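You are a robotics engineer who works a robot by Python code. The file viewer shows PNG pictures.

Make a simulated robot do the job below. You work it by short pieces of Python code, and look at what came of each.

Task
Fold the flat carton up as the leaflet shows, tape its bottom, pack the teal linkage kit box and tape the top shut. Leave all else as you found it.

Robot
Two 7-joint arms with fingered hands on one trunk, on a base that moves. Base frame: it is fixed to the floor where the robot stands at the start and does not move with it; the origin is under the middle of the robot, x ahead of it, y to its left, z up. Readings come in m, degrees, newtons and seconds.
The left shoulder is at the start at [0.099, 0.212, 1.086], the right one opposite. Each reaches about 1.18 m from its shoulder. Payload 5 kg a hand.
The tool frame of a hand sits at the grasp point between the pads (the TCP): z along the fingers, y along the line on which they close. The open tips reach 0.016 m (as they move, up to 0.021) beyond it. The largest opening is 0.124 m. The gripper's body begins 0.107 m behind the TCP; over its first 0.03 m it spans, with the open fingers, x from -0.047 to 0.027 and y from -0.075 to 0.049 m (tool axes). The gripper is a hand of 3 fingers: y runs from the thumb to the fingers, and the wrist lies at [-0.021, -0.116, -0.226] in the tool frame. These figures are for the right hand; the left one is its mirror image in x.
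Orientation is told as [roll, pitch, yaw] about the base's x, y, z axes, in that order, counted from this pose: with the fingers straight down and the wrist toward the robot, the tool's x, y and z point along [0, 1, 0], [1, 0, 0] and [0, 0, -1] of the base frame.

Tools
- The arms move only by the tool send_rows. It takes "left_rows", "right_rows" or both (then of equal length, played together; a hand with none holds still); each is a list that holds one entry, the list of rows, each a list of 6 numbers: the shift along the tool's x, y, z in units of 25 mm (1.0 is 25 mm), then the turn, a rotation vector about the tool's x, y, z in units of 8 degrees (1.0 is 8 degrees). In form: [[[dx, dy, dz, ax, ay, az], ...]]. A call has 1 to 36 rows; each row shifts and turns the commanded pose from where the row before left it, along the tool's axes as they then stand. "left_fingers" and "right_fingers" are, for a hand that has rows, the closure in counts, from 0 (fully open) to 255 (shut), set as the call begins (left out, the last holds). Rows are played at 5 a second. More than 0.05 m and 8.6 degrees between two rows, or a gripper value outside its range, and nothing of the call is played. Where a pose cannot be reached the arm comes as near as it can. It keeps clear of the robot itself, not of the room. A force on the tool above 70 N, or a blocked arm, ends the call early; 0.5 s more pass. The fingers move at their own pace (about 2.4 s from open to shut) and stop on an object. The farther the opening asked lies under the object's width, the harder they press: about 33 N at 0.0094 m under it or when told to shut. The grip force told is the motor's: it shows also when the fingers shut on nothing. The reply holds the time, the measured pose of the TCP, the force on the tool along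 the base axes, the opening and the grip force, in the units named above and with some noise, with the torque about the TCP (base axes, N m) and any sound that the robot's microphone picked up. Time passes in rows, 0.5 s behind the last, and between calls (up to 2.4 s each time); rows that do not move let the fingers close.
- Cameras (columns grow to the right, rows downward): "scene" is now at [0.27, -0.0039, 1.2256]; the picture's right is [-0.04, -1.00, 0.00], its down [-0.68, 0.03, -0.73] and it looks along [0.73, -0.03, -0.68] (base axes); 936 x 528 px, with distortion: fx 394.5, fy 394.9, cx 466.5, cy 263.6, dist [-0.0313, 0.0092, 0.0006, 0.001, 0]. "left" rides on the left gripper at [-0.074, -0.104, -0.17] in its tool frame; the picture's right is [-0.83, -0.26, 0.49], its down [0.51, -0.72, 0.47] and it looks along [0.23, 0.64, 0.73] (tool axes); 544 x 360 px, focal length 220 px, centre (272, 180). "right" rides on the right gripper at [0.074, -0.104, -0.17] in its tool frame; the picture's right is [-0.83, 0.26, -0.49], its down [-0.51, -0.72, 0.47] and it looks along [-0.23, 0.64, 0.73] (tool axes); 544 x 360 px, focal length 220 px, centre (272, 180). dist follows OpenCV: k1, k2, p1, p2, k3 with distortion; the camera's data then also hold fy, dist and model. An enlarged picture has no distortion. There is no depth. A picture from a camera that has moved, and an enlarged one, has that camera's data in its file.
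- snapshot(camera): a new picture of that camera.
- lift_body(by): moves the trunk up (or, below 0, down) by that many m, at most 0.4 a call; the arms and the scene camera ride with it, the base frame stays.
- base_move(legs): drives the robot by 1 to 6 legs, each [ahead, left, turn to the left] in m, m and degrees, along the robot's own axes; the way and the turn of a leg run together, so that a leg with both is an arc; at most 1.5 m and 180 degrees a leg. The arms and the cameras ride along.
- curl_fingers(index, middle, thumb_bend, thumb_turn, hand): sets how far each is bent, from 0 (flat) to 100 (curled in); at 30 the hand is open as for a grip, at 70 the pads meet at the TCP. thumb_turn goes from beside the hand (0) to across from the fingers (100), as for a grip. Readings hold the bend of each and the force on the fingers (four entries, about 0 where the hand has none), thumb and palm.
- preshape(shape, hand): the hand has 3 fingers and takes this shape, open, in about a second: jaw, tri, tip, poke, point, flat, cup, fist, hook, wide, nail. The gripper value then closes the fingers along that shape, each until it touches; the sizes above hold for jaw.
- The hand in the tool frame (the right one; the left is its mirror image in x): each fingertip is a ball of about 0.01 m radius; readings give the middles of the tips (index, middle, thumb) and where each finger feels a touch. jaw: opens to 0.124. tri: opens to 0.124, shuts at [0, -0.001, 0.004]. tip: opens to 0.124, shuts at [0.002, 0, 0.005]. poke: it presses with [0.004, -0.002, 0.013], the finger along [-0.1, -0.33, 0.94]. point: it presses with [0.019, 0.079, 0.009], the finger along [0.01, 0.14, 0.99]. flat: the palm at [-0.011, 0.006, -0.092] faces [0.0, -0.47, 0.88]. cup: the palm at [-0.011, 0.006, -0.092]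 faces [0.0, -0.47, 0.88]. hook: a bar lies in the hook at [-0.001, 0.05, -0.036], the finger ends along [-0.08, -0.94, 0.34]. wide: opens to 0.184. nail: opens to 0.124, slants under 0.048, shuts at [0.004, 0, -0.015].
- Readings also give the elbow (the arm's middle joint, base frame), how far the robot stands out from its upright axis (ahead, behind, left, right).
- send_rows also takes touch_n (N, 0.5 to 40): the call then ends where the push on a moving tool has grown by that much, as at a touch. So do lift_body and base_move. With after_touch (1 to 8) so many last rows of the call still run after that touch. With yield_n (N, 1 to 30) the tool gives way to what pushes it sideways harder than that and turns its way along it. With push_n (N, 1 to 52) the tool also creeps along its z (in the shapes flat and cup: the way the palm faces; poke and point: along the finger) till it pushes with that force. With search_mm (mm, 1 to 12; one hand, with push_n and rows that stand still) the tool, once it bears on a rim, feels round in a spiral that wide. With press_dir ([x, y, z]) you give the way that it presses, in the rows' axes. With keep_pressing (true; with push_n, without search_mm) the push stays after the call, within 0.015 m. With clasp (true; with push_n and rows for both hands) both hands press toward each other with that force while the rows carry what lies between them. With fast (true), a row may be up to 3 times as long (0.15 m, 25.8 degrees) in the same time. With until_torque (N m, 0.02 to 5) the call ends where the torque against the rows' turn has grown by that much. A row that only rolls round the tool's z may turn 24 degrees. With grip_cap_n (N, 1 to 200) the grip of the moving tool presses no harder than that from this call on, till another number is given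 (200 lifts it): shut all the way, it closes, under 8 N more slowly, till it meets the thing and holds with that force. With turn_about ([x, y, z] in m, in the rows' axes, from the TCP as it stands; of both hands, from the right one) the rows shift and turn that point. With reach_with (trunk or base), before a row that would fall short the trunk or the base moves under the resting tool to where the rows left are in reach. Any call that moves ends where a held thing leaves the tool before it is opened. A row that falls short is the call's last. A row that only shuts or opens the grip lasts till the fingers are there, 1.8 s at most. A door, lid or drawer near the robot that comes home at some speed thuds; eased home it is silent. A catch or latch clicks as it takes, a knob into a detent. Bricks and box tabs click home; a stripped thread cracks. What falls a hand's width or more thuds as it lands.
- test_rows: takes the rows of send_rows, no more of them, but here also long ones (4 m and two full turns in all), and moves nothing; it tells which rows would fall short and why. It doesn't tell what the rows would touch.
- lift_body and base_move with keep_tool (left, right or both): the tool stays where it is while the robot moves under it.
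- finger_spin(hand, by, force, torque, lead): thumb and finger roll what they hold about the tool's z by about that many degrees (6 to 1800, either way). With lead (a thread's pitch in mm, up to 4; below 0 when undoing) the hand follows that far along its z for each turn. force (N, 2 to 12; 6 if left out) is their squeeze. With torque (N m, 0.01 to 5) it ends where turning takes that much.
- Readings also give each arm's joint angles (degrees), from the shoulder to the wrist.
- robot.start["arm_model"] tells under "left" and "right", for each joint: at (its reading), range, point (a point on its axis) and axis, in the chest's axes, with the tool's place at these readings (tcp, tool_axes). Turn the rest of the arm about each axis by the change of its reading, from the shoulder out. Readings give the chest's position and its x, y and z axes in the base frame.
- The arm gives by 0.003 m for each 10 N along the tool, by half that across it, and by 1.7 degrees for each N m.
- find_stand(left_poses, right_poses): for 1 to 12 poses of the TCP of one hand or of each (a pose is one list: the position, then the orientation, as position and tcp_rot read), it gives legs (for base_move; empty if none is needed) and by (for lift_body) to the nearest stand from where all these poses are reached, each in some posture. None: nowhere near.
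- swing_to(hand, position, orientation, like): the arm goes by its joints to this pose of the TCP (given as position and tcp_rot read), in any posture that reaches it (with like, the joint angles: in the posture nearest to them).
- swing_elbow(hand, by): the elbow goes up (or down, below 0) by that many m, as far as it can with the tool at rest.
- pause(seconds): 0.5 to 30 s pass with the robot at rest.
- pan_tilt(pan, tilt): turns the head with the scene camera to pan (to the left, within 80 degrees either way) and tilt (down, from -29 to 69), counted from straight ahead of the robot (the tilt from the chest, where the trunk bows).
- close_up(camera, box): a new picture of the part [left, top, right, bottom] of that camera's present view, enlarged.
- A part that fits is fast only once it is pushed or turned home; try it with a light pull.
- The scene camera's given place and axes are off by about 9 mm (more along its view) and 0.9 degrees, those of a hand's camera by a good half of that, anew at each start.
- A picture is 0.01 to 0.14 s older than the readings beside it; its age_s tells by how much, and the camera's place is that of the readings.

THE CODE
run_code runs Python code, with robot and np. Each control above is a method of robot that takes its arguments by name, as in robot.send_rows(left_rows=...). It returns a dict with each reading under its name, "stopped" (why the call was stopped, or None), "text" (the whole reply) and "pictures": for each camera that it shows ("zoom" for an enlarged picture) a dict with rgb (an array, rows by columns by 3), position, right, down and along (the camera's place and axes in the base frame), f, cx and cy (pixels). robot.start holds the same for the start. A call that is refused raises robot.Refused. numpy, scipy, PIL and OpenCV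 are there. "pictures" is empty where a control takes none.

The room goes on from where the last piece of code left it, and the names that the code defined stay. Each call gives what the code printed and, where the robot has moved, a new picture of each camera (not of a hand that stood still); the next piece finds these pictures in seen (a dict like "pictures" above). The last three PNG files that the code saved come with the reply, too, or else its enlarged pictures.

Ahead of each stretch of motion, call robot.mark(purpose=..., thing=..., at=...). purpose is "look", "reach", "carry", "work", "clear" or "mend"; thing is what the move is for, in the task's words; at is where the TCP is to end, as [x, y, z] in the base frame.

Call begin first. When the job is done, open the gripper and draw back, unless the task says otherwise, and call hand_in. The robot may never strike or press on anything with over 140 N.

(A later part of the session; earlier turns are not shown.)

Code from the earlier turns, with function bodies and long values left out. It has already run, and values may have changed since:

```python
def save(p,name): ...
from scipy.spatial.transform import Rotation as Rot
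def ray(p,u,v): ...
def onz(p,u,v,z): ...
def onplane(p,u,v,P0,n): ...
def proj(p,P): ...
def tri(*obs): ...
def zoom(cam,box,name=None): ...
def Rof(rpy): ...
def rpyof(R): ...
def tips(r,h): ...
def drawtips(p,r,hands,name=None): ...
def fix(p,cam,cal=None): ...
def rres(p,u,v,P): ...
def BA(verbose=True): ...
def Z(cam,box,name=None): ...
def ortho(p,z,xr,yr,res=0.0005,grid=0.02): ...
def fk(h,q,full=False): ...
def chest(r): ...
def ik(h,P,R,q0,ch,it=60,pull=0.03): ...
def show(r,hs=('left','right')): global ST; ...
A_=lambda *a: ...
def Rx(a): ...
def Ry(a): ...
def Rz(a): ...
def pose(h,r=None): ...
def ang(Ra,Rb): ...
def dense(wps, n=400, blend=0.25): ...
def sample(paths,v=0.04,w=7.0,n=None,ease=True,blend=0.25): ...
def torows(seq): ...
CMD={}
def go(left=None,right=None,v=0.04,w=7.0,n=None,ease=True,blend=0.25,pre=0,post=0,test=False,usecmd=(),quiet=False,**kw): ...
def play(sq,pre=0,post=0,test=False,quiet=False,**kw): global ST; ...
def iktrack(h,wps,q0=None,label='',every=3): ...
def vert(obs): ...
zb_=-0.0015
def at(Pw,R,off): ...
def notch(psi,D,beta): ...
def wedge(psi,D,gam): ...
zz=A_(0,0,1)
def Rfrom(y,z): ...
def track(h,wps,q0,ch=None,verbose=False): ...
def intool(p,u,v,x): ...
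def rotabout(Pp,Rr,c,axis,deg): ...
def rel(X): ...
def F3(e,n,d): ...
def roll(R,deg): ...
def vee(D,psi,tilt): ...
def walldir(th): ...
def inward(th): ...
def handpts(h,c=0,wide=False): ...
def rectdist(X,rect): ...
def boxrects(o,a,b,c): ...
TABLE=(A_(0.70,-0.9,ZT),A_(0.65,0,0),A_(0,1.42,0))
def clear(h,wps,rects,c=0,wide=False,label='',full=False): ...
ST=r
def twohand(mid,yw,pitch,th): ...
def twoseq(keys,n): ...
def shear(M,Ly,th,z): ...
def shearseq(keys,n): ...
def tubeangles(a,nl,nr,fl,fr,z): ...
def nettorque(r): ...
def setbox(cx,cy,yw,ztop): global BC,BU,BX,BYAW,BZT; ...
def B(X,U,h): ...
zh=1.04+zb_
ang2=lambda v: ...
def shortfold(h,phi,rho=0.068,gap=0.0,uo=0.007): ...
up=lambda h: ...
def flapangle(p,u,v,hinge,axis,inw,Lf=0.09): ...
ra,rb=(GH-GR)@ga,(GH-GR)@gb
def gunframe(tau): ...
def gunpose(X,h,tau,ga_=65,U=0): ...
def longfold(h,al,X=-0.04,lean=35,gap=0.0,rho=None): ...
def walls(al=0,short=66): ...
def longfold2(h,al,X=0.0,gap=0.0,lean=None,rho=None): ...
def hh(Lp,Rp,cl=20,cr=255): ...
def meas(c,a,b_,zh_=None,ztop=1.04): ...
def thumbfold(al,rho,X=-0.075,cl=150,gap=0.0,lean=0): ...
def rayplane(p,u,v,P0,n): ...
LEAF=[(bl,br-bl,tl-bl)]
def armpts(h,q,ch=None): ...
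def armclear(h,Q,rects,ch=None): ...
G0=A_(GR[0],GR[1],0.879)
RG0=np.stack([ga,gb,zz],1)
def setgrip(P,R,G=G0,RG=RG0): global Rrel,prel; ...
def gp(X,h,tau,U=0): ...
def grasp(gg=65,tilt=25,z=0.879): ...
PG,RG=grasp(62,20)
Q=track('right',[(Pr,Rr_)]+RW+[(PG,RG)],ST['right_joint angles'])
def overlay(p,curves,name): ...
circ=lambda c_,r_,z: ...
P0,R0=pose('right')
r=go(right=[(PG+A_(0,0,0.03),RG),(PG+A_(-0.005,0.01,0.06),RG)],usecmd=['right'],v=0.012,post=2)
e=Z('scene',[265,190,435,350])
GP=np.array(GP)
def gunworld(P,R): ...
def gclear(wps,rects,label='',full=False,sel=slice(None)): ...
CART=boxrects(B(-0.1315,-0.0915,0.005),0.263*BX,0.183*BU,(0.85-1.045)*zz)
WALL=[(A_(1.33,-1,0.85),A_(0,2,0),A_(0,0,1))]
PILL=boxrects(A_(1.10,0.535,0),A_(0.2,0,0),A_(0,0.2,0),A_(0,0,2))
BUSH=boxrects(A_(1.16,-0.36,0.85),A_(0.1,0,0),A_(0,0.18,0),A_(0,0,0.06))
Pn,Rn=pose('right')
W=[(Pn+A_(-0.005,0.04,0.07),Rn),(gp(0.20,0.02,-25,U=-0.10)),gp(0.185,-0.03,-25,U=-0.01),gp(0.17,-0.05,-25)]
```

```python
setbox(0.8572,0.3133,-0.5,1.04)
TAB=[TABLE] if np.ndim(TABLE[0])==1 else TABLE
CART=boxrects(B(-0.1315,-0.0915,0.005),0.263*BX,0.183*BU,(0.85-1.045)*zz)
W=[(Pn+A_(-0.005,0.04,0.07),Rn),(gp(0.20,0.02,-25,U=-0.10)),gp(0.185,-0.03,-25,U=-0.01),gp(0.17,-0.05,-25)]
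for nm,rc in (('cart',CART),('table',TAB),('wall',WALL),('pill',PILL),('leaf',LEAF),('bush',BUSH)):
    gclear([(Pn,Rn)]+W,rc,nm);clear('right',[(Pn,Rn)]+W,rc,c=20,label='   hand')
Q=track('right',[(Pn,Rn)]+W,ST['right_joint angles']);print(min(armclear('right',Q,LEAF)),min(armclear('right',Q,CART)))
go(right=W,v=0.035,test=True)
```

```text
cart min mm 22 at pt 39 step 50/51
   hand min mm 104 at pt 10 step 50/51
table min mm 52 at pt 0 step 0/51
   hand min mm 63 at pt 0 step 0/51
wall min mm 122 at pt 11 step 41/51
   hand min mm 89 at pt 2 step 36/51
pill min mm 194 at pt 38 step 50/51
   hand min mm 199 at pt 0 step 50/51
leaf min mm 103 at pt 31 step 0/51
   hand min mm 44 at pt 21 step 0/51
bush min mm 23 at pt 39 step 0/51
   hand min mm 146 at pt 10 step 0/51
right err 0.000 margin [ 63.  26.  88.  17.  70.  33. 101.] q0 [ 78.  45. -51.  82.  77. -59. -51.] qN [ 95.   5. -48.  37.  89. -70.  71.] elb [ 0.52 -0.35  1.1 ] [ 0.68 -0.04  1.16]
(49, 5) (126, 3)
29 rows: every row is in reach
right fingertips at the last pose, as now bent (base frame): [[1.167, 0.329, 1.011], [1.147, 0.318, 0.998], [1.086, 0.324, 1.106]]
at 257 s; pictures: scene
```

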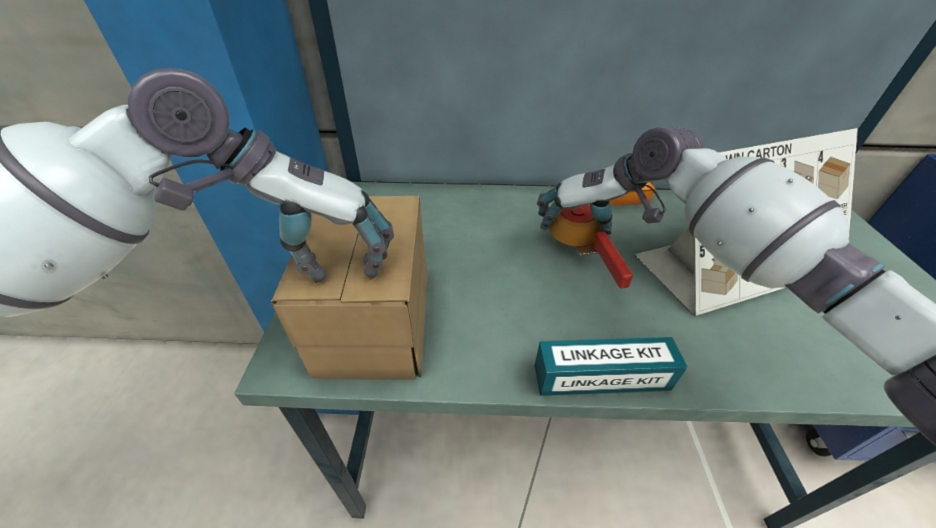

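```python
W=[(Pn+A_(-0.005,0.04,0.07),Rn),gp(0.195,0.025,-25,U=-0.04)]
gclear([(Pn,Rn)]+W,CART,'cart');gclear([(Pn,Rn)]+W,BUSH,'bush')
robot.mark(purpose='carry',thing='tape gun to the far end wall of the carton',at=W[-1][0].round(3).tolist())
r=go(right=W,v=0.035,usecmd=['right'],post=2)
G,Rg=gunworld(*pose('right'))
def guncurves(G,Rg):
    T=np.linspace(0,2*np.pi,40);cv=[]
    for n in (-0.024,0.025):
        cv.append(([G+Rg@A_(0.012*np.cos(t),0.012*np.sin(t),n) for t in T],'lime'))
        cv.append(([G+Rg@A_(ra+0.053*np.cos(t),rb+0.053*np.sin(t),n) for t in T],'cyan'))
    cv.append(([G+Rg@A_(-0.17,0,0),G+Rg@A_(-0.29,0,0)],'yellow'))
    return cv
u,v=proj(Z('scene',[0,0,936,528]),G);print(u,v)
g1=Z('scene',[int(u-80),int(v-150),int(u+120),int(v+40)]);overlay(g1,guncurves(G,Rg),'g1.png')
g2=Z('right',[150,110,420,340]);overlay(g2,guncurves(G,Rg),'g2.png')
g3=Z('scene',[int(u-35),int(v-35),int(u+45),int(v+25)]);overlay(g3,guncurves(G,Rg),'g3.png')
```

```text
cart min mm 29 at pt 39 step 36/42
bush min mm 23 at pt 39 step 0/42
27 rows
t 263.3 stopped: None
right [1.1539, 0.2786, 1.1227] [69.3, 53.2, -1.2] F [-0.2, -0.2, -3.8] M [0.05, -0.06, 0.0] w 0.1116 g 32.8 ff [19.2, 11.9, 0.0, 0.1, 31.7, 0.0] q [101.6, 1.8, -39.6, 24.7, 84.3, -76.5, 65.3] elb [0.6934, -0.0231, 1.2186]
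left_mean force : [-0.59, -1.05, 22.46]
left_touch : [[-0.0136, 0.0374, 0.0162], [0.0101, 0.0324, 0.016], [-0.005, -0.0403, 0.0162]]
right_mean force : [0.23, 0.26, -4.13]
right_touch : [[0.0071, 0.045, -0.027], [-0.0168, 0.0517, 0.0059], [-0.0004, -0.0501, -0.0242]]
right joints allow a turn about the tool's z of : [0.0, -70.0]
397.7379409396808 172.1575337589657
at 263 s; pictures: scene, right, g1.png, g2.png, g3.png
```

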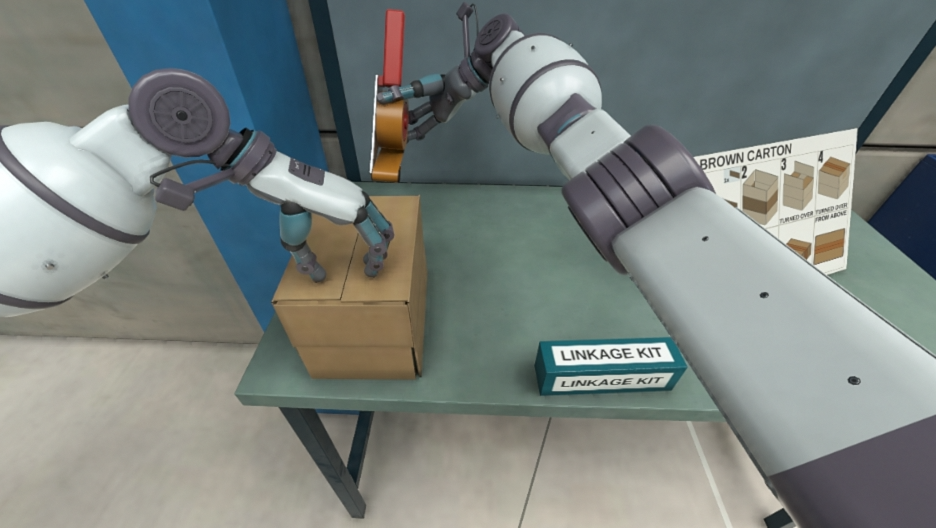

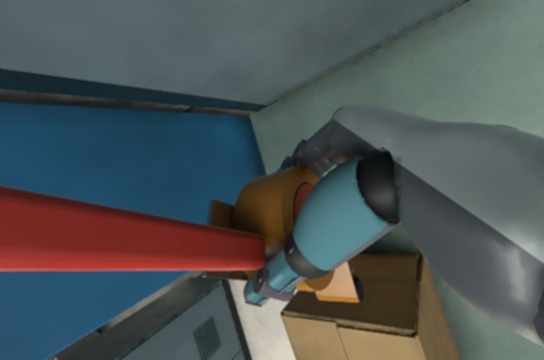

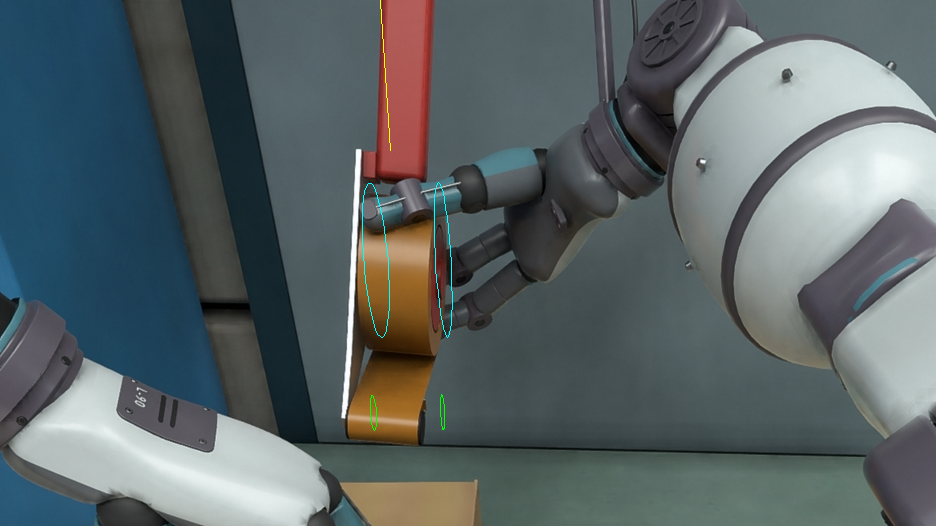

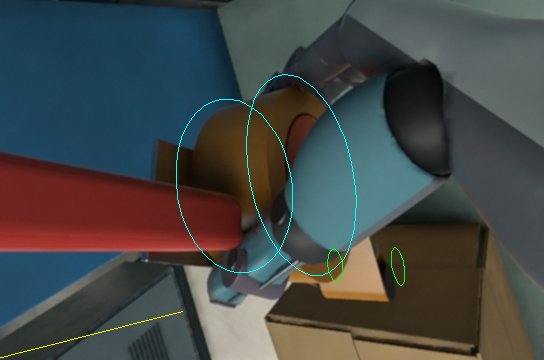

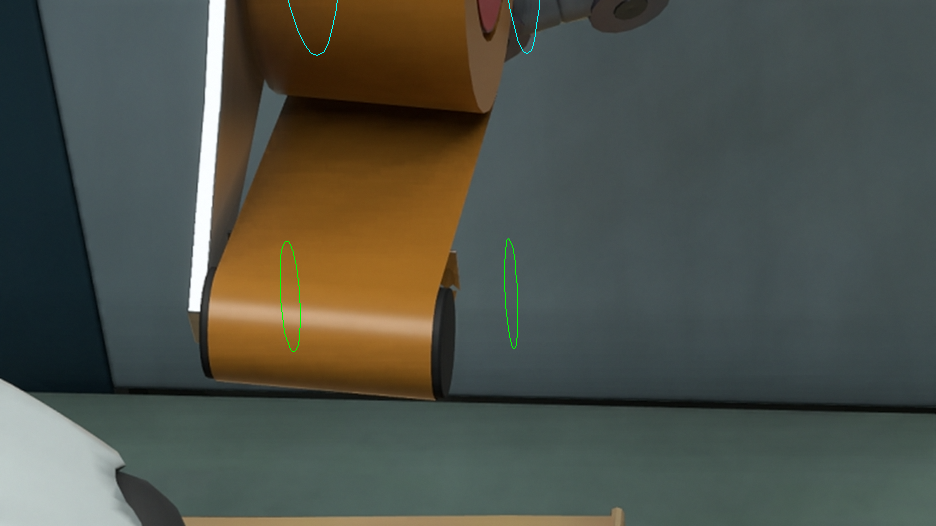

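```python
h1=Z('scene',[340,0,460,100],'h1.png');h2=Z('right',[290,240,400,320],'h2.png');h3=Z('right',[170,180,290,290],'h3.png')
def camat(p,Pfrom,Pto):
    q=dict(p);Rr=Pto[1]@Pfrom[1].T
    q['position']=Pto[0]+Rr@(np.array(p['position'])-Pfrom[0])
    for k in ('right','down','along'): q[k]=Rr@np.array(p[k])
    return q
gt=camat(g2,pose('right'),(P0,R0))
for nm,px,z in (('plate+b',(149,143),0.8525),('plate-b',(145,265),0.8525),('roller',(405,268),0.905),('h+b',(226,199),0.896),('h-b',(228,250),0.896)):
    X=onz(gt,*px,z+zb_)-A_(0,0,zb_);print(nm,X.round(4),(RG0.T@(X-G0)).round(4))
gs=Z('scene',[520,180,660,320])
for nm,px,z in (('plate+b',(421,357),0.8525),('hend+b',(573,457),0.896),('hend-b',(607,444),0.896),('hfront-b',(511,282),0.896),('hub',(419,199),0.91)):
    X=onz(gs,*px,z+zb_)-A_(0,0,zb_);print(nm,X.round(4),(RG0.T@(X-G0)).round(4))
```

```text
plate+b [ 0.9674 -0.1042  0.8525] [-0.1692  0.074  -0.0265]
plate-b [ 0.9742 -0.1608  0.8525] [-0.1683  0.017  -0.0265]
roller [ 1.1589 -0.1609  0.905 ] [ 0.0155 -0.002   0.026 ]
h+b [ 0.9811 -0.1348  0.896 ] [-0.1587  0.0422  0.017 ]
h-b [ 0.9835 -0.1547  0.896 ] [-0.1584  0.0221  0.017 ]
plate+b [ 0.9599 -0.1058  0.8525] [-0.1769  0.0731 -0.0265]
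hend+b [ 0.8433 -0.1434  0.896 ] [-0.2966  0.0476  0.017 ]
hend-b [ 0.8512 -0.1633  0.896 ] [-0.2908  0.027   0.017 ]
hfront-b [ 0.9739 -0.1517  0.896 ] [-0.1676  0.0261  0.017 ]
hub [ 1.0325 -0.1116  0.91  ] [-0.1052  0.06    0.031 ]
at 263 s; pictures: h1.png, h2.png, h3.png
```

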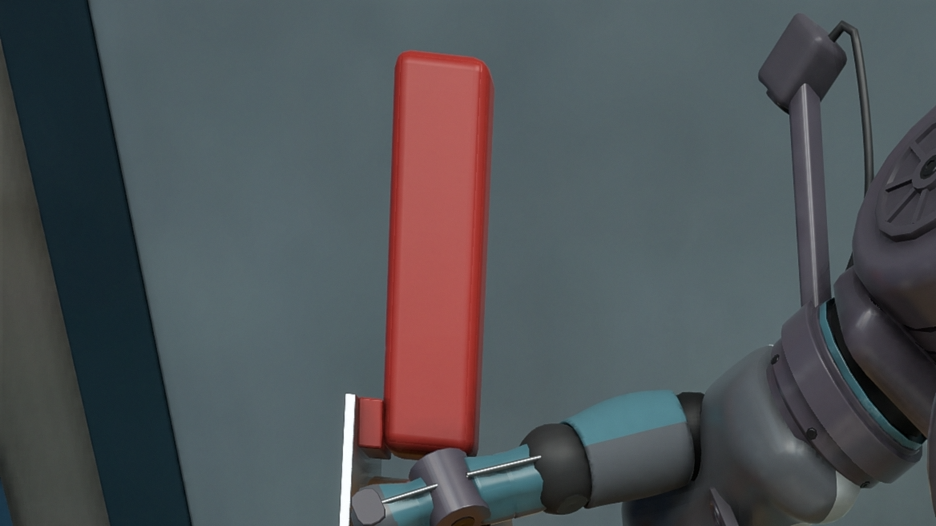

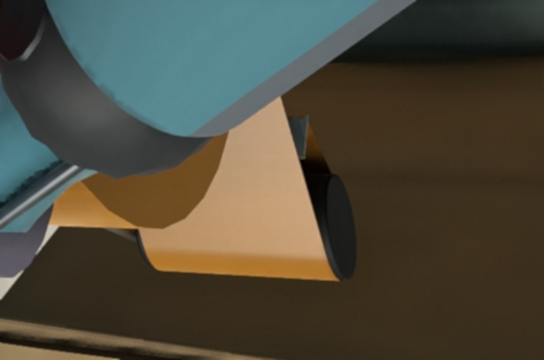

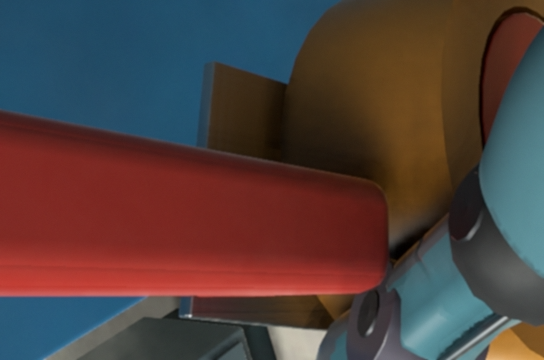

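```python
from scipy.optimize import least_squares
def fitgun(obs,G,Rg):
    def res(x):
        Rn_=Rot.from_rotvec(x[3:]).as_matrix()@Rg;out=[]
        for p,px,m in obs:
            X=G+x[:3]+Rn_@np.array(m)+A_(0,0,zb_);o,d=ray(p,*px);d=d/np.linalg.norm(d);w=X-o;out+=list(w-(w@d)*d)
        return np.r_[out,0.003*x[:3],0.0003*x[3:]]
    s=least_squares(res,np.zeros(6));print('resid mm',(np.linalg.norm(res(s.x)[:-6].reshape(-1,3),axis=1)*1000).round(1),'shift',s.x[:3].round(4),'rot',np.degrees(s.x[3:]).round(1))
    return G+s.x[:3],Rot.from_rotvec(s.x[3:]).as_matrix()@Rg
print(tri((g3,444,343),(h2,341,227)),tri((h1,350,394),(h3,187,318)))
obs=[(g3,(444,343),(0,0,0.026)),(h2,(341,227),(0,0,0.026)),(g3,(211,323),(0,0,-0.026)),(h1,(350,394),(-0.176,0.016,-0.0275)),(h3,(187,318),(-0.176,0.016,-0.0275)),(h3,(210,62),(-0.177,0.073,-0.0275)),(h1,(443,55),(-0.293,0.026,0))]
G1,Rg1=fitgun(obs,G,Rg)
def guncurves(G,Rg):
    T=np.linspace(0,2*np.pi,40);cv=[]
    for n in (-0.025,0.025):
        cv.append(([G+Rg@A_(0.012*np.cos(t),0.012*np.sin(t),n*1.04) for t in T],'lime'))
        cv.append(([G+Rg@A_(ra+0.053*np.cos(t),rb+0.053*np.sin(t),n) for t in T],'cyan'))
    cv.append(([G+Rg@A_(a,0.026,n) for a,n in ((-0.167,-0.017),(-0.293,-0.017),(-0.293,0.017),(-0.167,0.017),(-0.167,-0.017))],'yellow'))
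    return cv
overlay(g1,guncurves(G1,Rg1),'g1.png');overlay(g2,guncurves(G1,Rg1),'g2.png');overlay(g3,guncurves(G1,Rg1),'g3.png')
```

```text
(array([1.0409, 0.2593, 1.0499]), [0.0011, 0.0011]) (array([1.1456, 0.2944, 1.2026]), [0.0004, 0.0004])
resid mm [2.  1.8 1.7 2.1 1.1 1.1 0.3] shift [-0.0121  0.0139 -0.0002] rot [ 4.8  3.9 -2.7]
at 263 s; pictures: g1.png, g2.png, g3.png
```

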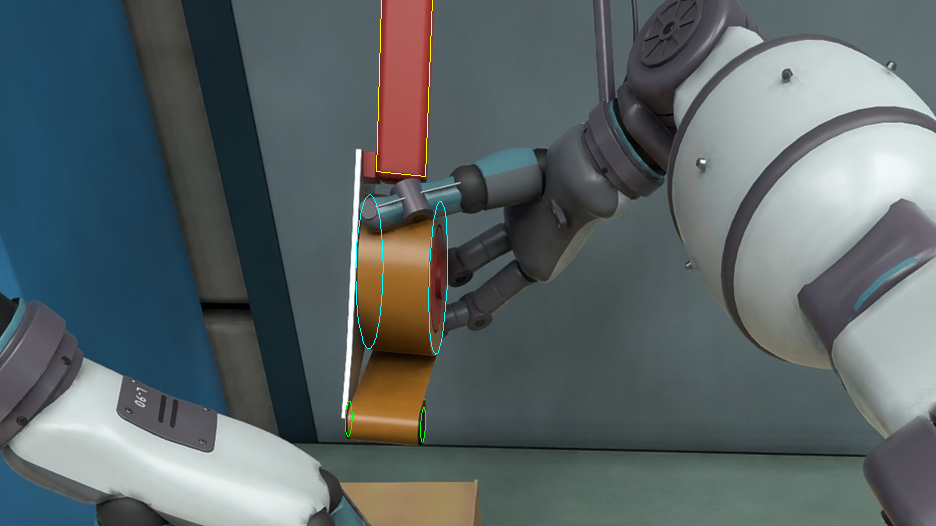

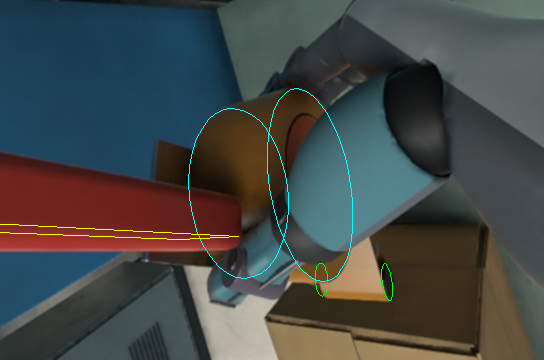

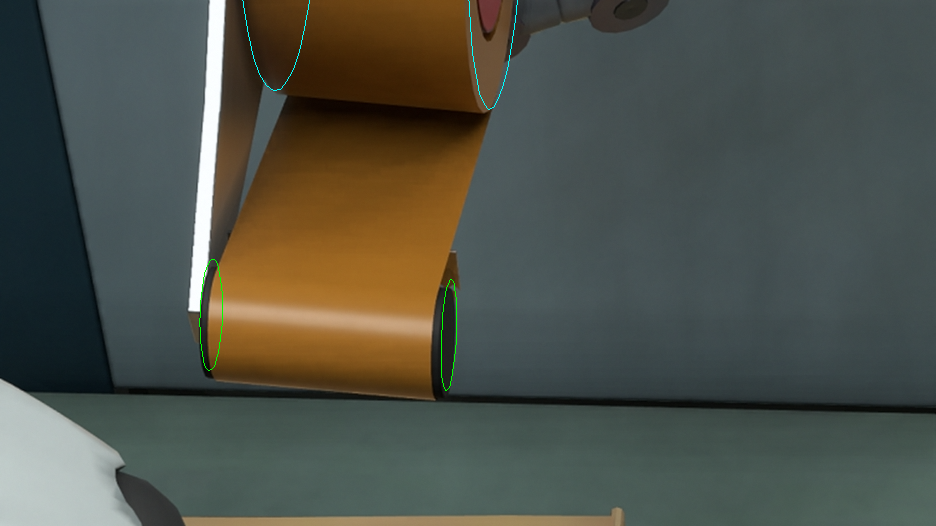

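```python
setgrip(*pose('right'),G=G1+A_(0,0,-0.001),RG=Rg1)
def gp(X,h,tau,U=0,yw=0):
    a_,b_=gunframe(tau);Rg=Rz(yw)@np.stack([a_,b_,-BU],1)
    return (B(X,U,h)+Rg@prel,Rg@Rrel)
GP[[i for i in range(len(GP)) if GP[i,3]==0.018],1]=0.036
W=[gp(0.175,-0.02,-25,U=-0.008,yw=-1),gp(0.165,-0.05,-25,yw=-1.5),gp(0.154,-0.054,-25,yw=-1.5)]
gclear([pose('right')]+W,CART,'cart',full=True)
robot.mark(purpose='carry',thing='tape gun to the far end wall of the carton',at=W[-1][0].round(3).tolist())
r=go(right=W,v=0.018,usecmd=['right'])
robot.mark(purpose='work',thing='tape the carton bottom',at=gp(0.14,-0.054,-25)[0].round(3).tolist())
r=go(right=[gp(0.134,-0.054,-25,yw=-1.5)],v=0.003,ease=False,usecmd=['right'],touch_n=4)
def gstate():
    G,Rg=gunworld(*pose('right'));d=G-B(0,0,0);print('roller X %.4f U %.4f h %.4f tau %.1f'%(d@BX,d@BU,d[2],np.degrees(np.arctan2(Rg[:,1]@zz,Rg[:,1]@BX))));return G,Rg
G,Rg=gstate();show(r,['left'])
h2=Z('right',[260,220,440,350]);overlay(h2,guncurves(G,Rg),'h2.png')
```

```text
cart 42(2) 37(39) 32(39) 28(39) 24(39) 20(39) 7(39)
8 rows
t 265.5 stopped: None
right [1.1211, 0.3141, 1.0526] [62.2, 48.9, -5.8] F [0.1, 0.2, -4.0] M [0.03, -0.05, 0.04] w 0.1115 g 32.7 ff [18.8, 12.0, 0.0, 0.0, 31.5, 0.0] q [93.2, 5.5, -45.6, 42.0, 80.6, -71.1, 72.1] elb [0.6808, -0.0508, 1.1438]
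left_touch : [[-0.0129, 0.037, 0.0161], None, [-0.0052, -0.0411, 0.0154]]
right_touch : [[0.0066, 0.0445, -0.0265], [-0.016, 0.0516, 0.0068], [-0.0002, -0.05, -0.0242]]
right joints allow a turn about the tool's z of : [20.0, -80.0]
7 rows
t 267.1 stopped: stopped in row 6 (right hand): the force on the tool changed by as much as was asked; the commanded pose now lies on the row's line, as far along as the tool got
right [1.1113, 0.3128, 1.0537] [62.2, 48.9, -5.7] F [-0.4, 0.7, -3.9] M [0.03, -0.03, 0.02] w 0.1115 g 33.2 ff [18.3, 12.7, 0.0, 0.0, 32.1, 0.1] q [91.9, 6.9, -45.6, 46.2, 80.0, -71.4, 74.4] elb [0.6754, -0.0607, 1.1327]
left_touch : [[-0.0128, 0.0366, 0.0162], [0.0136, 0.0337, 0.0153], [-0.0046, -0.0428, 0.0161]]
right_touch : [[0.0075, 0.045, -0.0272], [-0.0153, 0.0521, 0.005], [0.0002, -0.0501, -0.0246]]
right joints allow a turn about the tool's z of : [30.0, -90.0]
stopped in row 6 (right hand) : the force on the tool changed by as much as was asked; the commanded pose now lies on the row's line, as far along as the tool got
roller X 0.1494 U -0.0006 h -0.0628 tau -24.8
t 267.1 stopped: stopped in row 6 (right hand): the force on the tool changed by as much as was asked; the commanded pose now lies on the row's line, as far along as the tool got
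left [0.7779, 0.3123, 1.0629] [0.0, 0.0, -78.8] F [0.1, -1.4, 7.5] M [0.0, 0.09, 0.0] w 0.0512 g 0.0 ff [2.4, 0.9, 0.0, 0.0, 4.2, 0.1] q [79.4, 49.9, -46.2, 114.9, 91.6, -79.1, -23.2] elb [0.506, 0.744, 1.1213]
left_touch : [[-0.0128, 0.0366, 0.0162], [0.0136, 0.0337, 0.0153], [-0.0046, -0.0428, 0.0161]]
right_touch : [[0.0075, 0.045, -0.0272], [-0.0153, 0.0521, 0.005], [0.0002, -0.0501, -0.0246]]
right joints allow a turn about the tool's z of : [30.0, -90.0]
stopped in row 6 (right hand) : the force on the tool changed by as much as was asked; the commanded pose now lies on the row's line, as far along as the tool got
at 267 s; pictures: scene, right, left, h2.png
```

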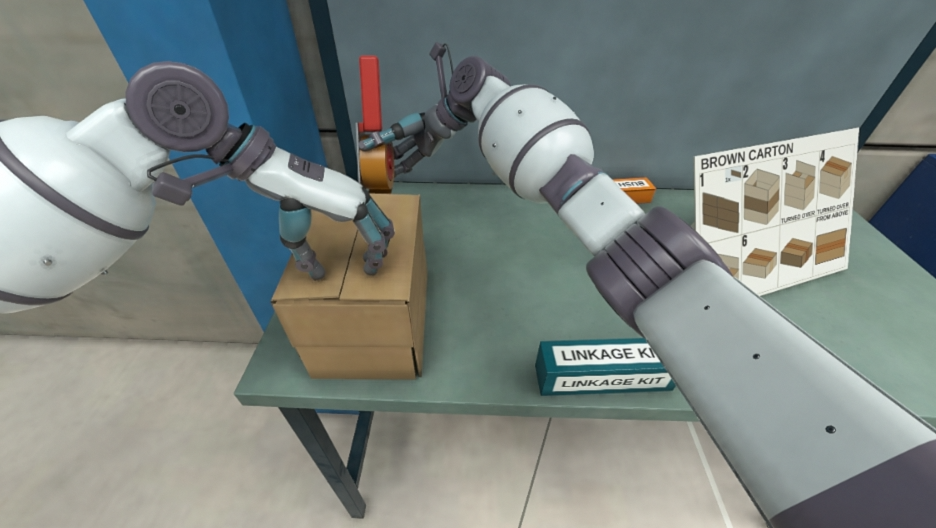

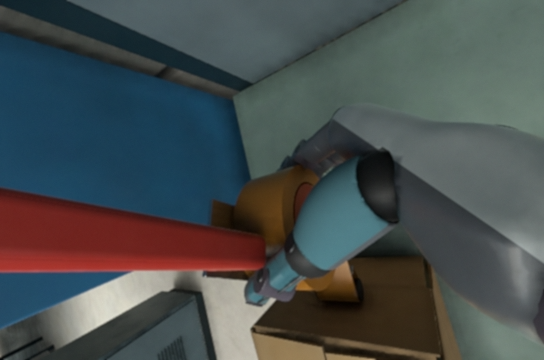

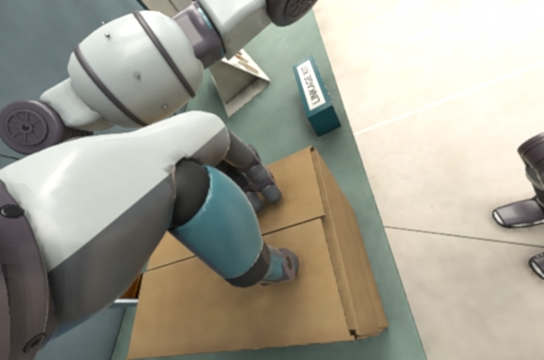

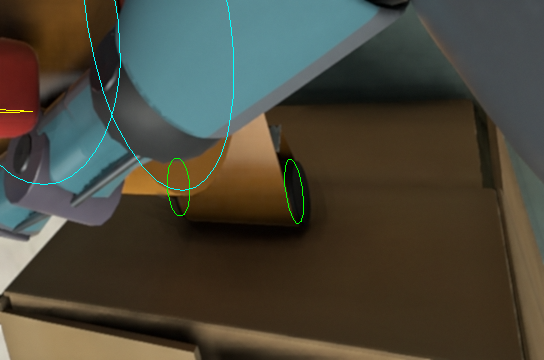

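```python
Pl,Rl=pose('left');print(CMD['left'][0],Pl)
r=go(left=[(Pl+A_(-0.002,0,-0.0065),Rl)],right=[gp(0.138,-0.0625,-25,yw=-1.5)],n=4,post=2)
G,Rg=gstate()
h2=Z('right',[260,220,440,350]);overlay(h2,guncurves(G,Rg),'h2.png')
```

```text
[0.7767 0.3157 1.0524] [0.7779 0.3123 1.0629]
6 rows
t 268.9 stopped: None
left [0.774, 0.3119, 1.0595] [-0.2, -0.2, -78.6] F [-4.5, 0.2, 16.3] M [0.14, 0.27, -0.01] w 0.0511 g 0.0 ff [6.2, 0.0, 0.1, 0.0, 10.2, 0.0] q [78.8, 50.2, -46.2, 115.2, 91.6, -78.7, -23.1] elb [0.5039, 0.7411, 1.1217]
right [1.1033, 0.3135, 1.0519] [62.0, 47.9, -5.3] F [10.0, -0.1, -3.2] M [0.01, -0.78, 0.0] w 0.1129 g 32.5 ff [22.0, 14.1, 0.1, 0.0, 30.4, 0.1] q [90.6, 8.1, -45.6, 49.9, 79.2, -71.0, 75.4] elb [0.6704, -0.0727, 1.1248]
left_mean force : [-3.86, 0.45, 16.34]
left_touch : [[-0.014, 0.0369, 0.0159], None, [-0.0061, -0.0411, 0.0155]]
right_mean force : [10.01, -0.41, -3.08]
right_touch : [[0.0088, 0.0456, -0.0276], [-0.0146, 0.0528, 0.0063], [0.0009, -0.0494, -0.0247]]
left joints allow a turn about the tool's z of : [160.0, -170.0]
right joints allow a turn about the tool's z of : [30.0, -90.0]
roller X 0.1427 U -0.0013 h -0.0664 tau -23.8
at 269 s; pictures: scene, right, left, h2.png
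```

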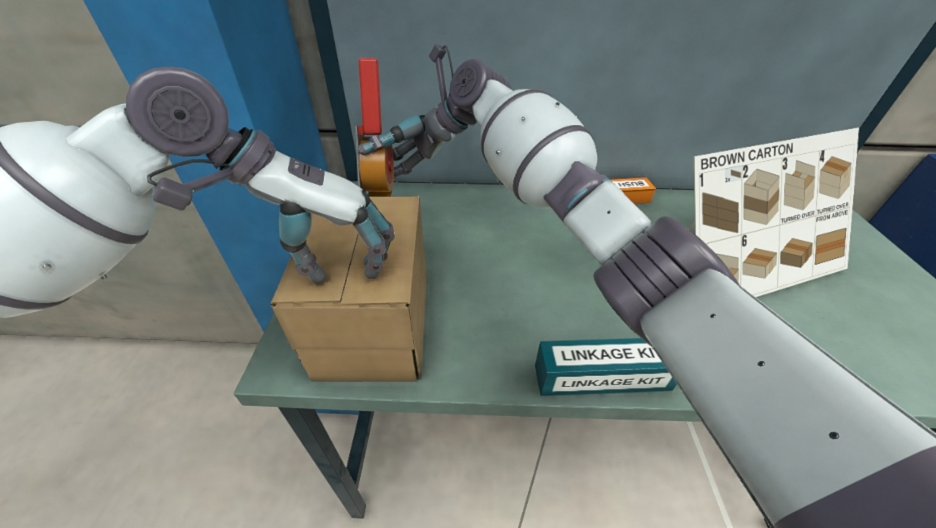

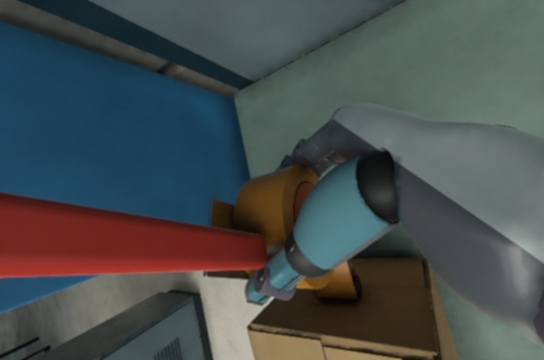

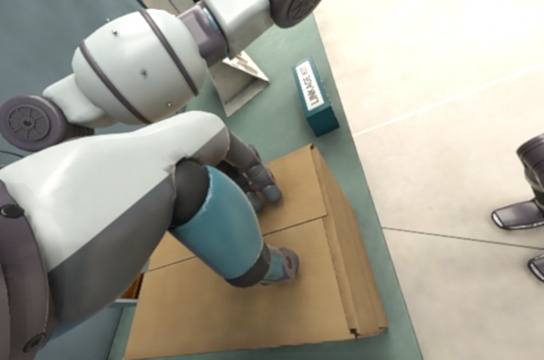

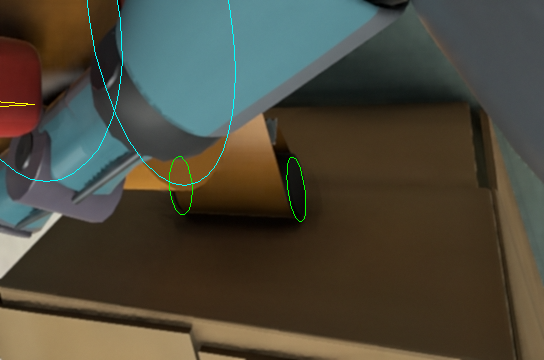

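```python
robot.mark(purpose='work',thing='tape the carton bottom',at=gp(0.14,-0.008,-25)[0].round(3).tolist())
r=go(right=[gp(0.1395,-0.05,-25,yw=-1.5),gp(0.14,-0.008,-25,yw=-1.5)],usecmd=['right'],v=0.008,post=2)
G,Rg=gstate()
h2=Z('right',[260,220,440,350],'h2.png');h3=Z('scene',[265,130,455,350],'h3.png')
```

```text
11 rows
t 271.2 stopped: None
right [1.1043, 0.3145, 1.1056] [62.0, 47.9, -5.5] F [6.5, -0.3, -4.0] M [-0.02, -0.64, 0.07] w 0.1125 g 33.4 ff [19.8, 13.6, 0.0, 0.0, 30.6, 0.0] q [93.6, 7.9, -44.6, 50.5, 79.2, -74.1, 77.9] elb [0.6812, -0.0742, 1.1463]
left_mean force : [-3.4, 0.21, 16.26]
left_touch : [[-0.013, 0.0372, 0.0164], [0.0103, 0.0334, 0.0152], [-0.0053, -0.0414, 0.0165]]
right_mean force : [7.18, -0.46, -4.52]
right_touch : [[0.0073, 0.0468, -0.0269], [-0.0151, 0.0535, 0.0051], [0.0034, -0.0504, -0.0246]]
right joints allow a turn about the tool's z of : [30.0, -100.0]
heard : rip, rip
roller X 0.1437 U 0.0001 h -0.0127 tau -23.8
at 271 s; pictures: scene, right, h2.png, h3.png
```

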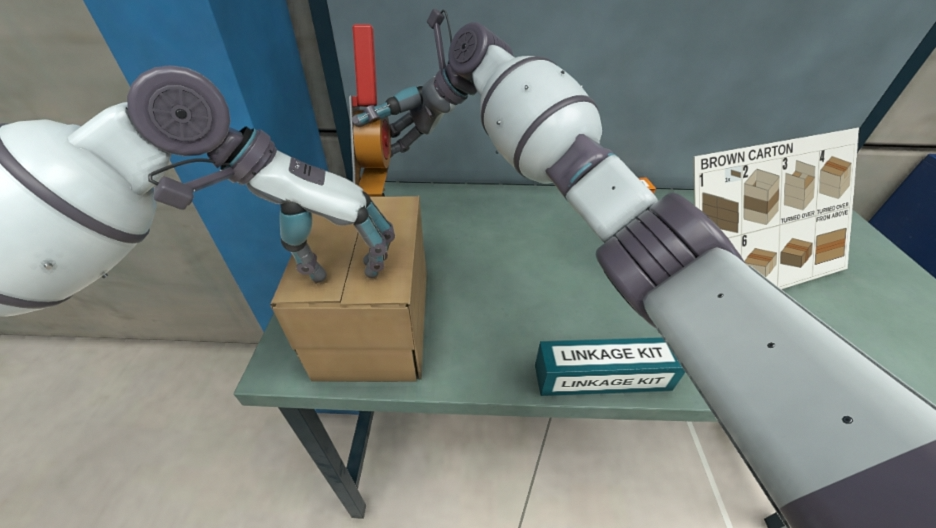

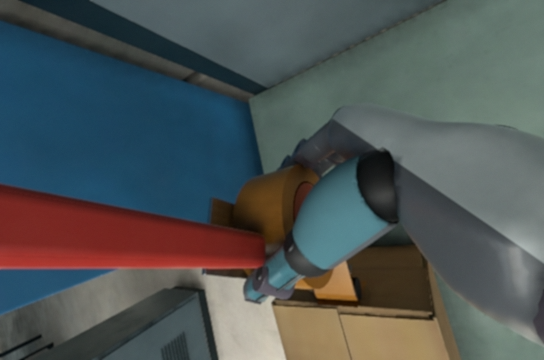

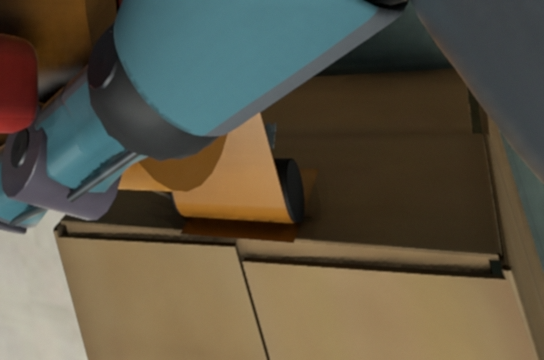

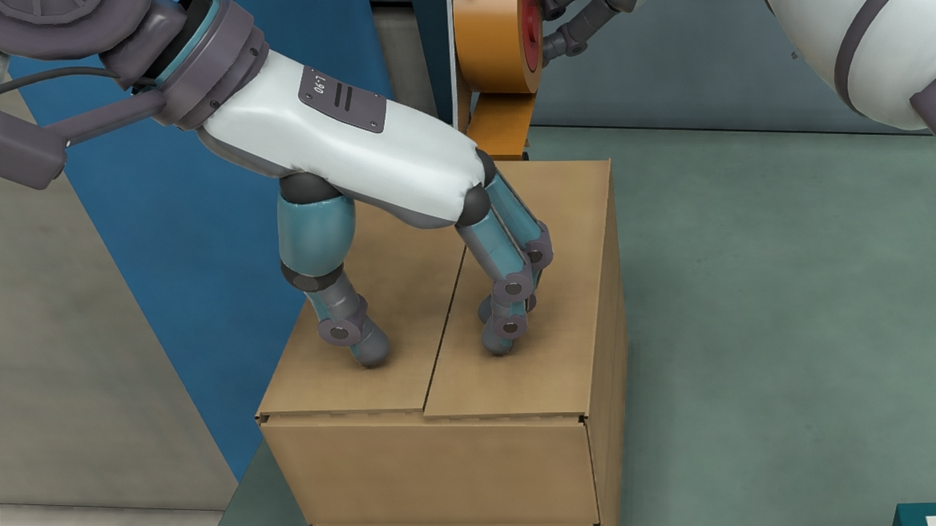

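```python
def gl(Lp,Rp,cl=150):
    a,ar=handpts('left',cl);Xa=Lp[0]+a@Lp[1].T;G,Rg=gunworld(*Rp);X=G+GP[:,:3]@Rg.T
    D=np.linalg.norm(Xa[:,None]-X[None],axis=2)-ar[:,None]-GP[None,:,3];return round(D.min(),4)
for X,tau in ((0.06,0),(0.03,0),(0.0,0),(-0.015,0),(0.0,10),(0.0,-10)):
    print(X,tau,gl(pose('left'),gp(X,0.016,tau)),hh(pose('left'),gp(X,0.016,tau),cl=150,cr=20)[0])
W=[gp(0.1395,0.004,-22,yw=-1.5),gp(0.135,0.0125,-19,yw=-1),gp(0.124,0.0175,-15,yw=-0.5),gp(0.08,0.0175,-7),gp(0.005,0.0175,0)]
Q=track('right',[CMD['right']]+W,ST['right_joint angles'])
```

```text
0.06 0 0.0891 0.0899
0.03 0 0.0619 0.0604
0.0 0 0.0347 0.0313
-0.015 0 0.022 0.0171
0.0 10 0.0084 0.0078
0.0 -10 0.0387 0.0544
right err 0.000 margin [74. 33. 91. 42. 78. 43. 71.] q0 [ 96.  10. -52.  51.  86. -72.  79.] qN [ 88.  29. -56. 102.  67. -59. 101.] elb [ 0.68 -0.09  1.16] [ 0.62 -0.23  1.12]
at 271 s; pictures: none, as the robot has not moved
```

```python
robot.mark(purpose='work',thing='tape the carton bottom',at=W[-1][0].round(3).tolist())
W1=W[:3]+[gp(0.095,0.0175,-10)]
r=go(right=W1,usecmd=['right'],v=0.006,w=3,post=2,blend=0.3)
G,Rg=gstate()
h2=Z('right',[260,220,440,350],'h2.png');h3=Z('scene',[265,130,455,350],'h3.png')
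```

```text
20 rows
t 275.7 stopped: None
right [1.0328, 0.3197, 1.158] [62.9, 34.3, -3.3] F [-0.1, 0.7, -1.2] M [0.0, 0.12, -0.01] w 0.113 g 33.2 ff [15.1, 12.9, 0.1, 0.1, 32.2, 0.1] q [88.8, 16.2, -45.7, 76.8, 72.8, -69.5, 86.3] elb [0.6569, -0.14, 1.1124]
left_mean force : [-2.07, -0.16, 14.6]
left_touch : [[-0.0125, 0.0373, 0.0163], None, [-0.0059, -0.0408, 0.0157]]
right_mean force : [-0.1, 0.0, -3.46]
right_touch : [[0.0063, 0.0448, -0.0253], [-0.0151, 0.0519, 0.0059], [0.0001, -0.0508, -0.0241]]
right joints allow a turn about the tool's z of : [80.0, -130.0]
heard : rip
roller X 0.0936 U 0.0017 h 0.0176 tau -10.2
at 276 s; pictures: scene, right, h2.png, h3.png
```

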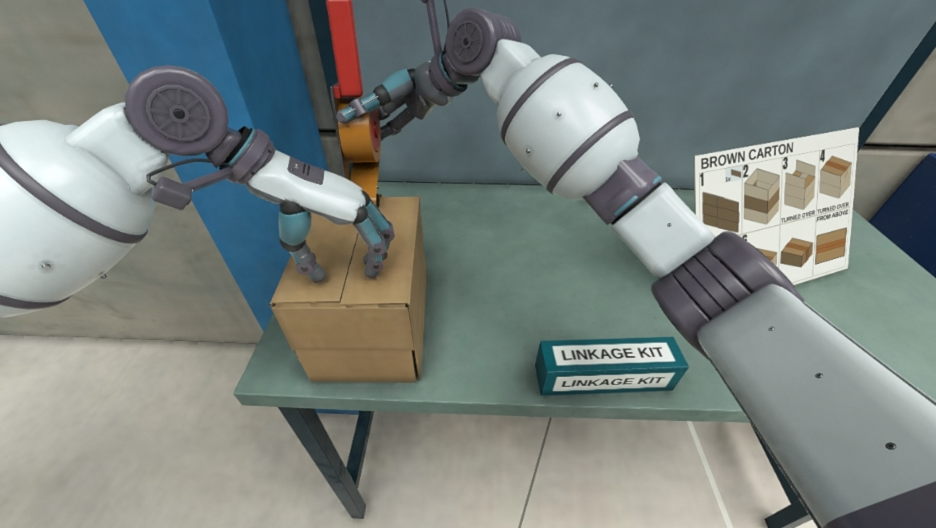

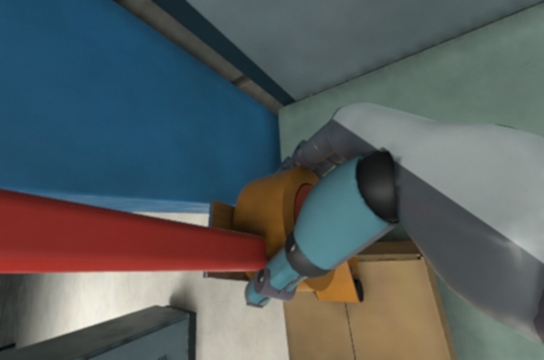

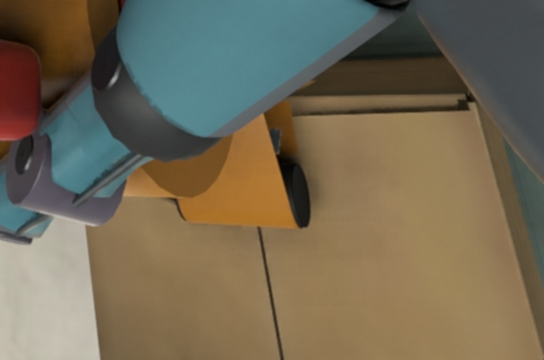

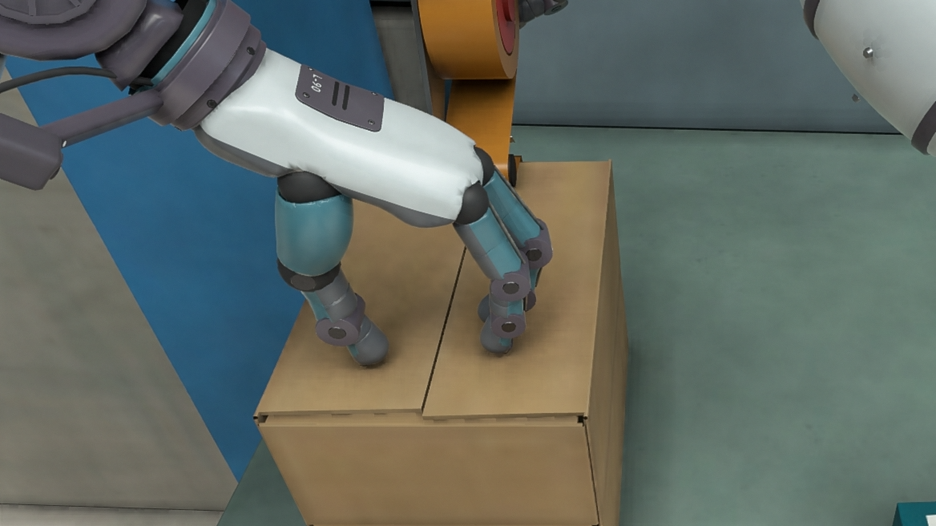

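```python
h1=Z('right',[325,235,395,305],'h1.png');h2=Z('scene',[345,165,425,225],'h2.png');h3=Z('left',[90,190,270,340],'h3.png')
```

```text
at 276 s; pictures: h1.png, h2.png, h3.png
```

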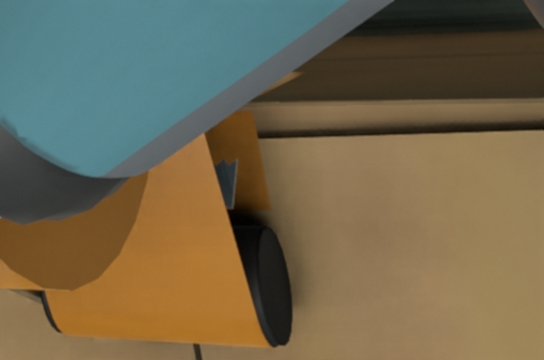

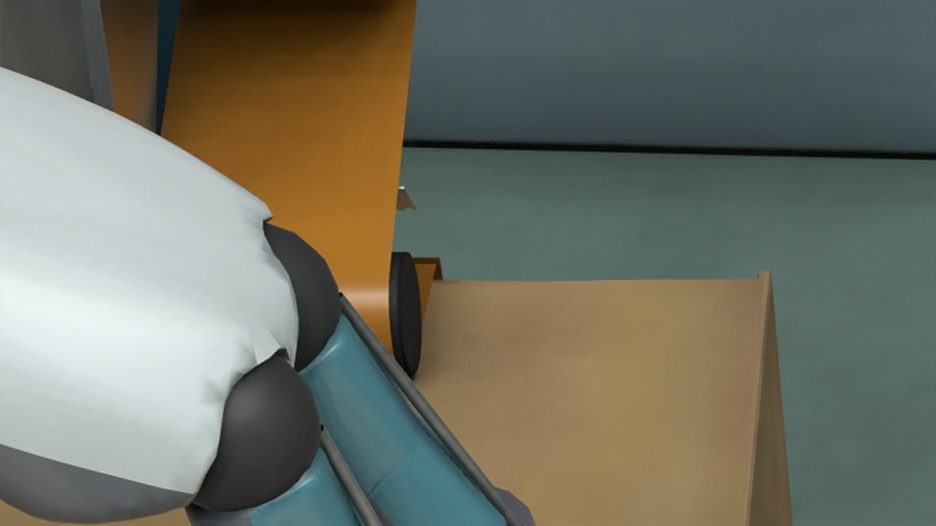

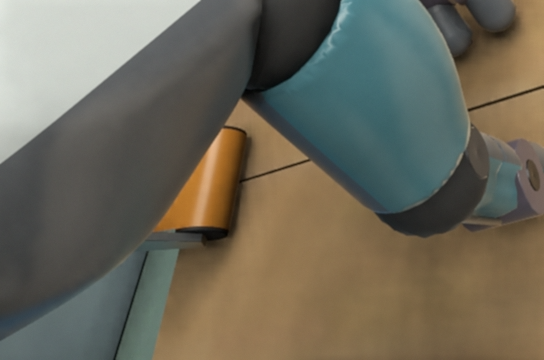

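```python
def loc(P): d=np.array(P)-B(0,0,0);return A_(d@BX,d@BU,d[2]).round(4)
for p,px in ((h1,(271,210)),(h1,(251,112)),(h1,(258,138)),(h2,(441,262)),(h2,(433,282)),(h2,(421,330))):
    print(px,loc(onz(p,*px,1.045+zb_)))
h1=Z('right',[340,258,375,293],'h1.png')
```

```text
(271, 210) [ 0.1036 -0.026   0.0035]
(251, 112) [ 0.1256 -0.0256  0.0035]
(258, 138) [ 0.1197 -0.0261  0.0035]
(441, 262) [ 0.127  -0.0248  0.0035]
(433, 282) [ 0.1195 -0.0241  0.0035]
(421, 330) [ 0.1021 -0.0238  0.0035]
at 276 s; pictures: h1.png
```

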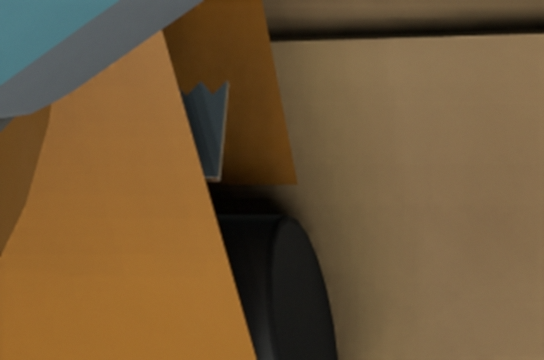

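```python
r=go(right=[gp(0.096,0.0125,-10)],usecmd=['right'],n=2,post=2)
G,Rg=gstate()
h1=Z('right',[325,235,395,325],'h1.png')
```

```text
4 rows
t 276.9 stopped: None
right [1.0333, 0.3185, 1.154] [62.7, 35.0, -3.3] F [1.2, -0.7, 3.0] M [-0.09, 0.43, 0.03] w 0.1124 g 33.6 ff [14.8, 11.2, 0.0, 0.0, 32.8, 0.0] q [88.8, 16.1, -45.7, 76.2, 73.0, -69.8, 86.1] elb [0.6573, -0.1392, 1.1086]
left_mean force : [-0.99, -0.7, 14.37]
left_touch : [[-0.0139, 0.0373, 0.0165], None, [-0.0055, -0.0403, 0.0175]]
right_mean force : [1.3, -0.35, 1.98]
right_touch : [[0.0068, 0.0442, -0.0244], [-0.0163, 0.0507, 0.0058], [0.0014, -0.0495, -0.0228]]
right joints allow a turn about the tool's z of : [80.0, -130.0]
heard : rip
roller X 0.0929 U 0.0001 h 0.0146 tau -10.9
at 277 s; pictures: scene, right, h1.png
```

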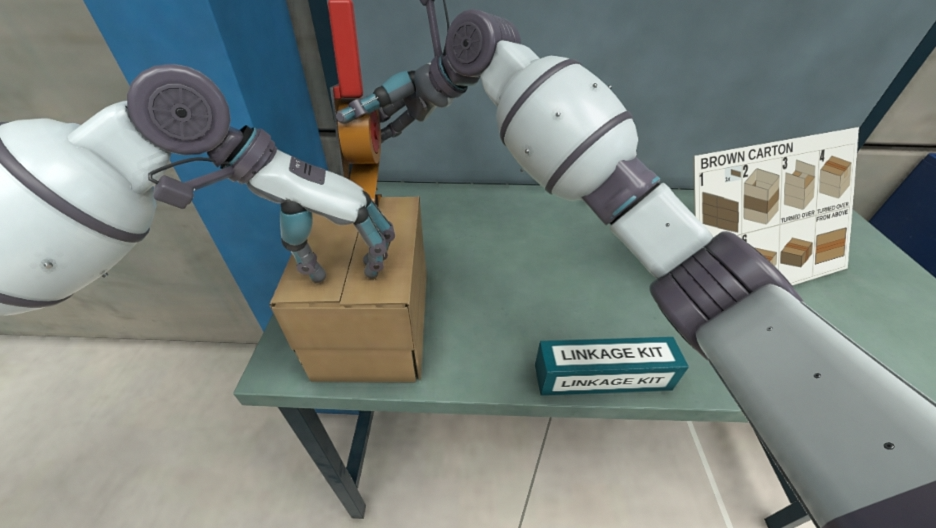

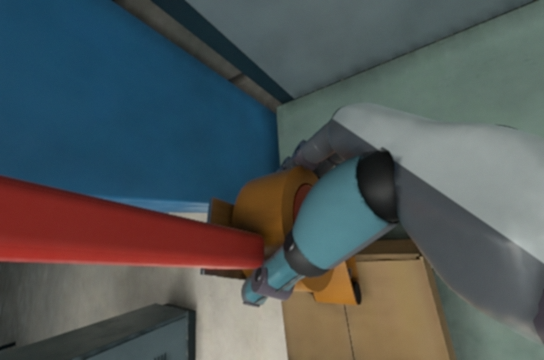

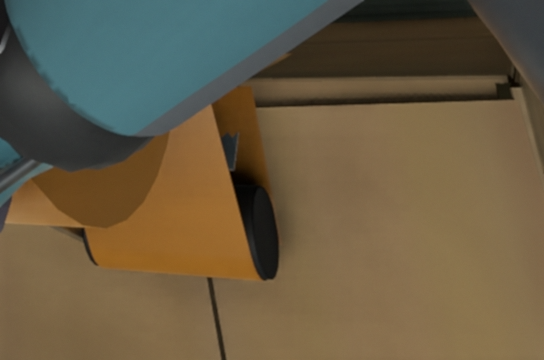

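```python
r=go(right=[gp(0.08,0.0115,-8),gp(0.002,0.0115,0)],usecmd=['right'],v=0.008,w=3,post=2)
G,Rg=gstate()
h1=Z('right',[280,170,430,340],'h1.png');h3=Z('scene',[265,130,455,350],'h3.png')
```

```text
19 rows
t 280.9 stopped: None
right [0.9194, 0.3196, 1.1678] [63.5, 25.2, -3.0] F [0.7, 0.0, 8.1] M [-0.18, 0.58, 0.05] w 0.1112 g 33.0 ff [13.3, 11.8, 0.1, 0.1, 32.9, 0.0] q [82.0, 24.1, -46.6, 101.9, 63.1, -66.9, 97.9] elb [0.6166, -0.2037, 1.0698]
left_mean force : [-0.42, 0.09, 13.93]
left_touch : [[-0.0126, 0.0361, 0.016], None, [-0.0052, -0.0403, 0.0162]]
right_mean force : [1.23, 0.24, 7.23]
right_touch : [[0.0081, 0.0426, -0.0264], [-0.0156, 0.0502, 0.0063], [0.0003, -0.052, -0.0239]]
right joints allow a turn about the tool's z of : [110.0, -230.0]
heard : rip, rip, rip
roller X -0.0028 U 0.0008 h 0.0157 tau -1.1
at 281 s; pictures: scene, right, h1.png, h3.png
```

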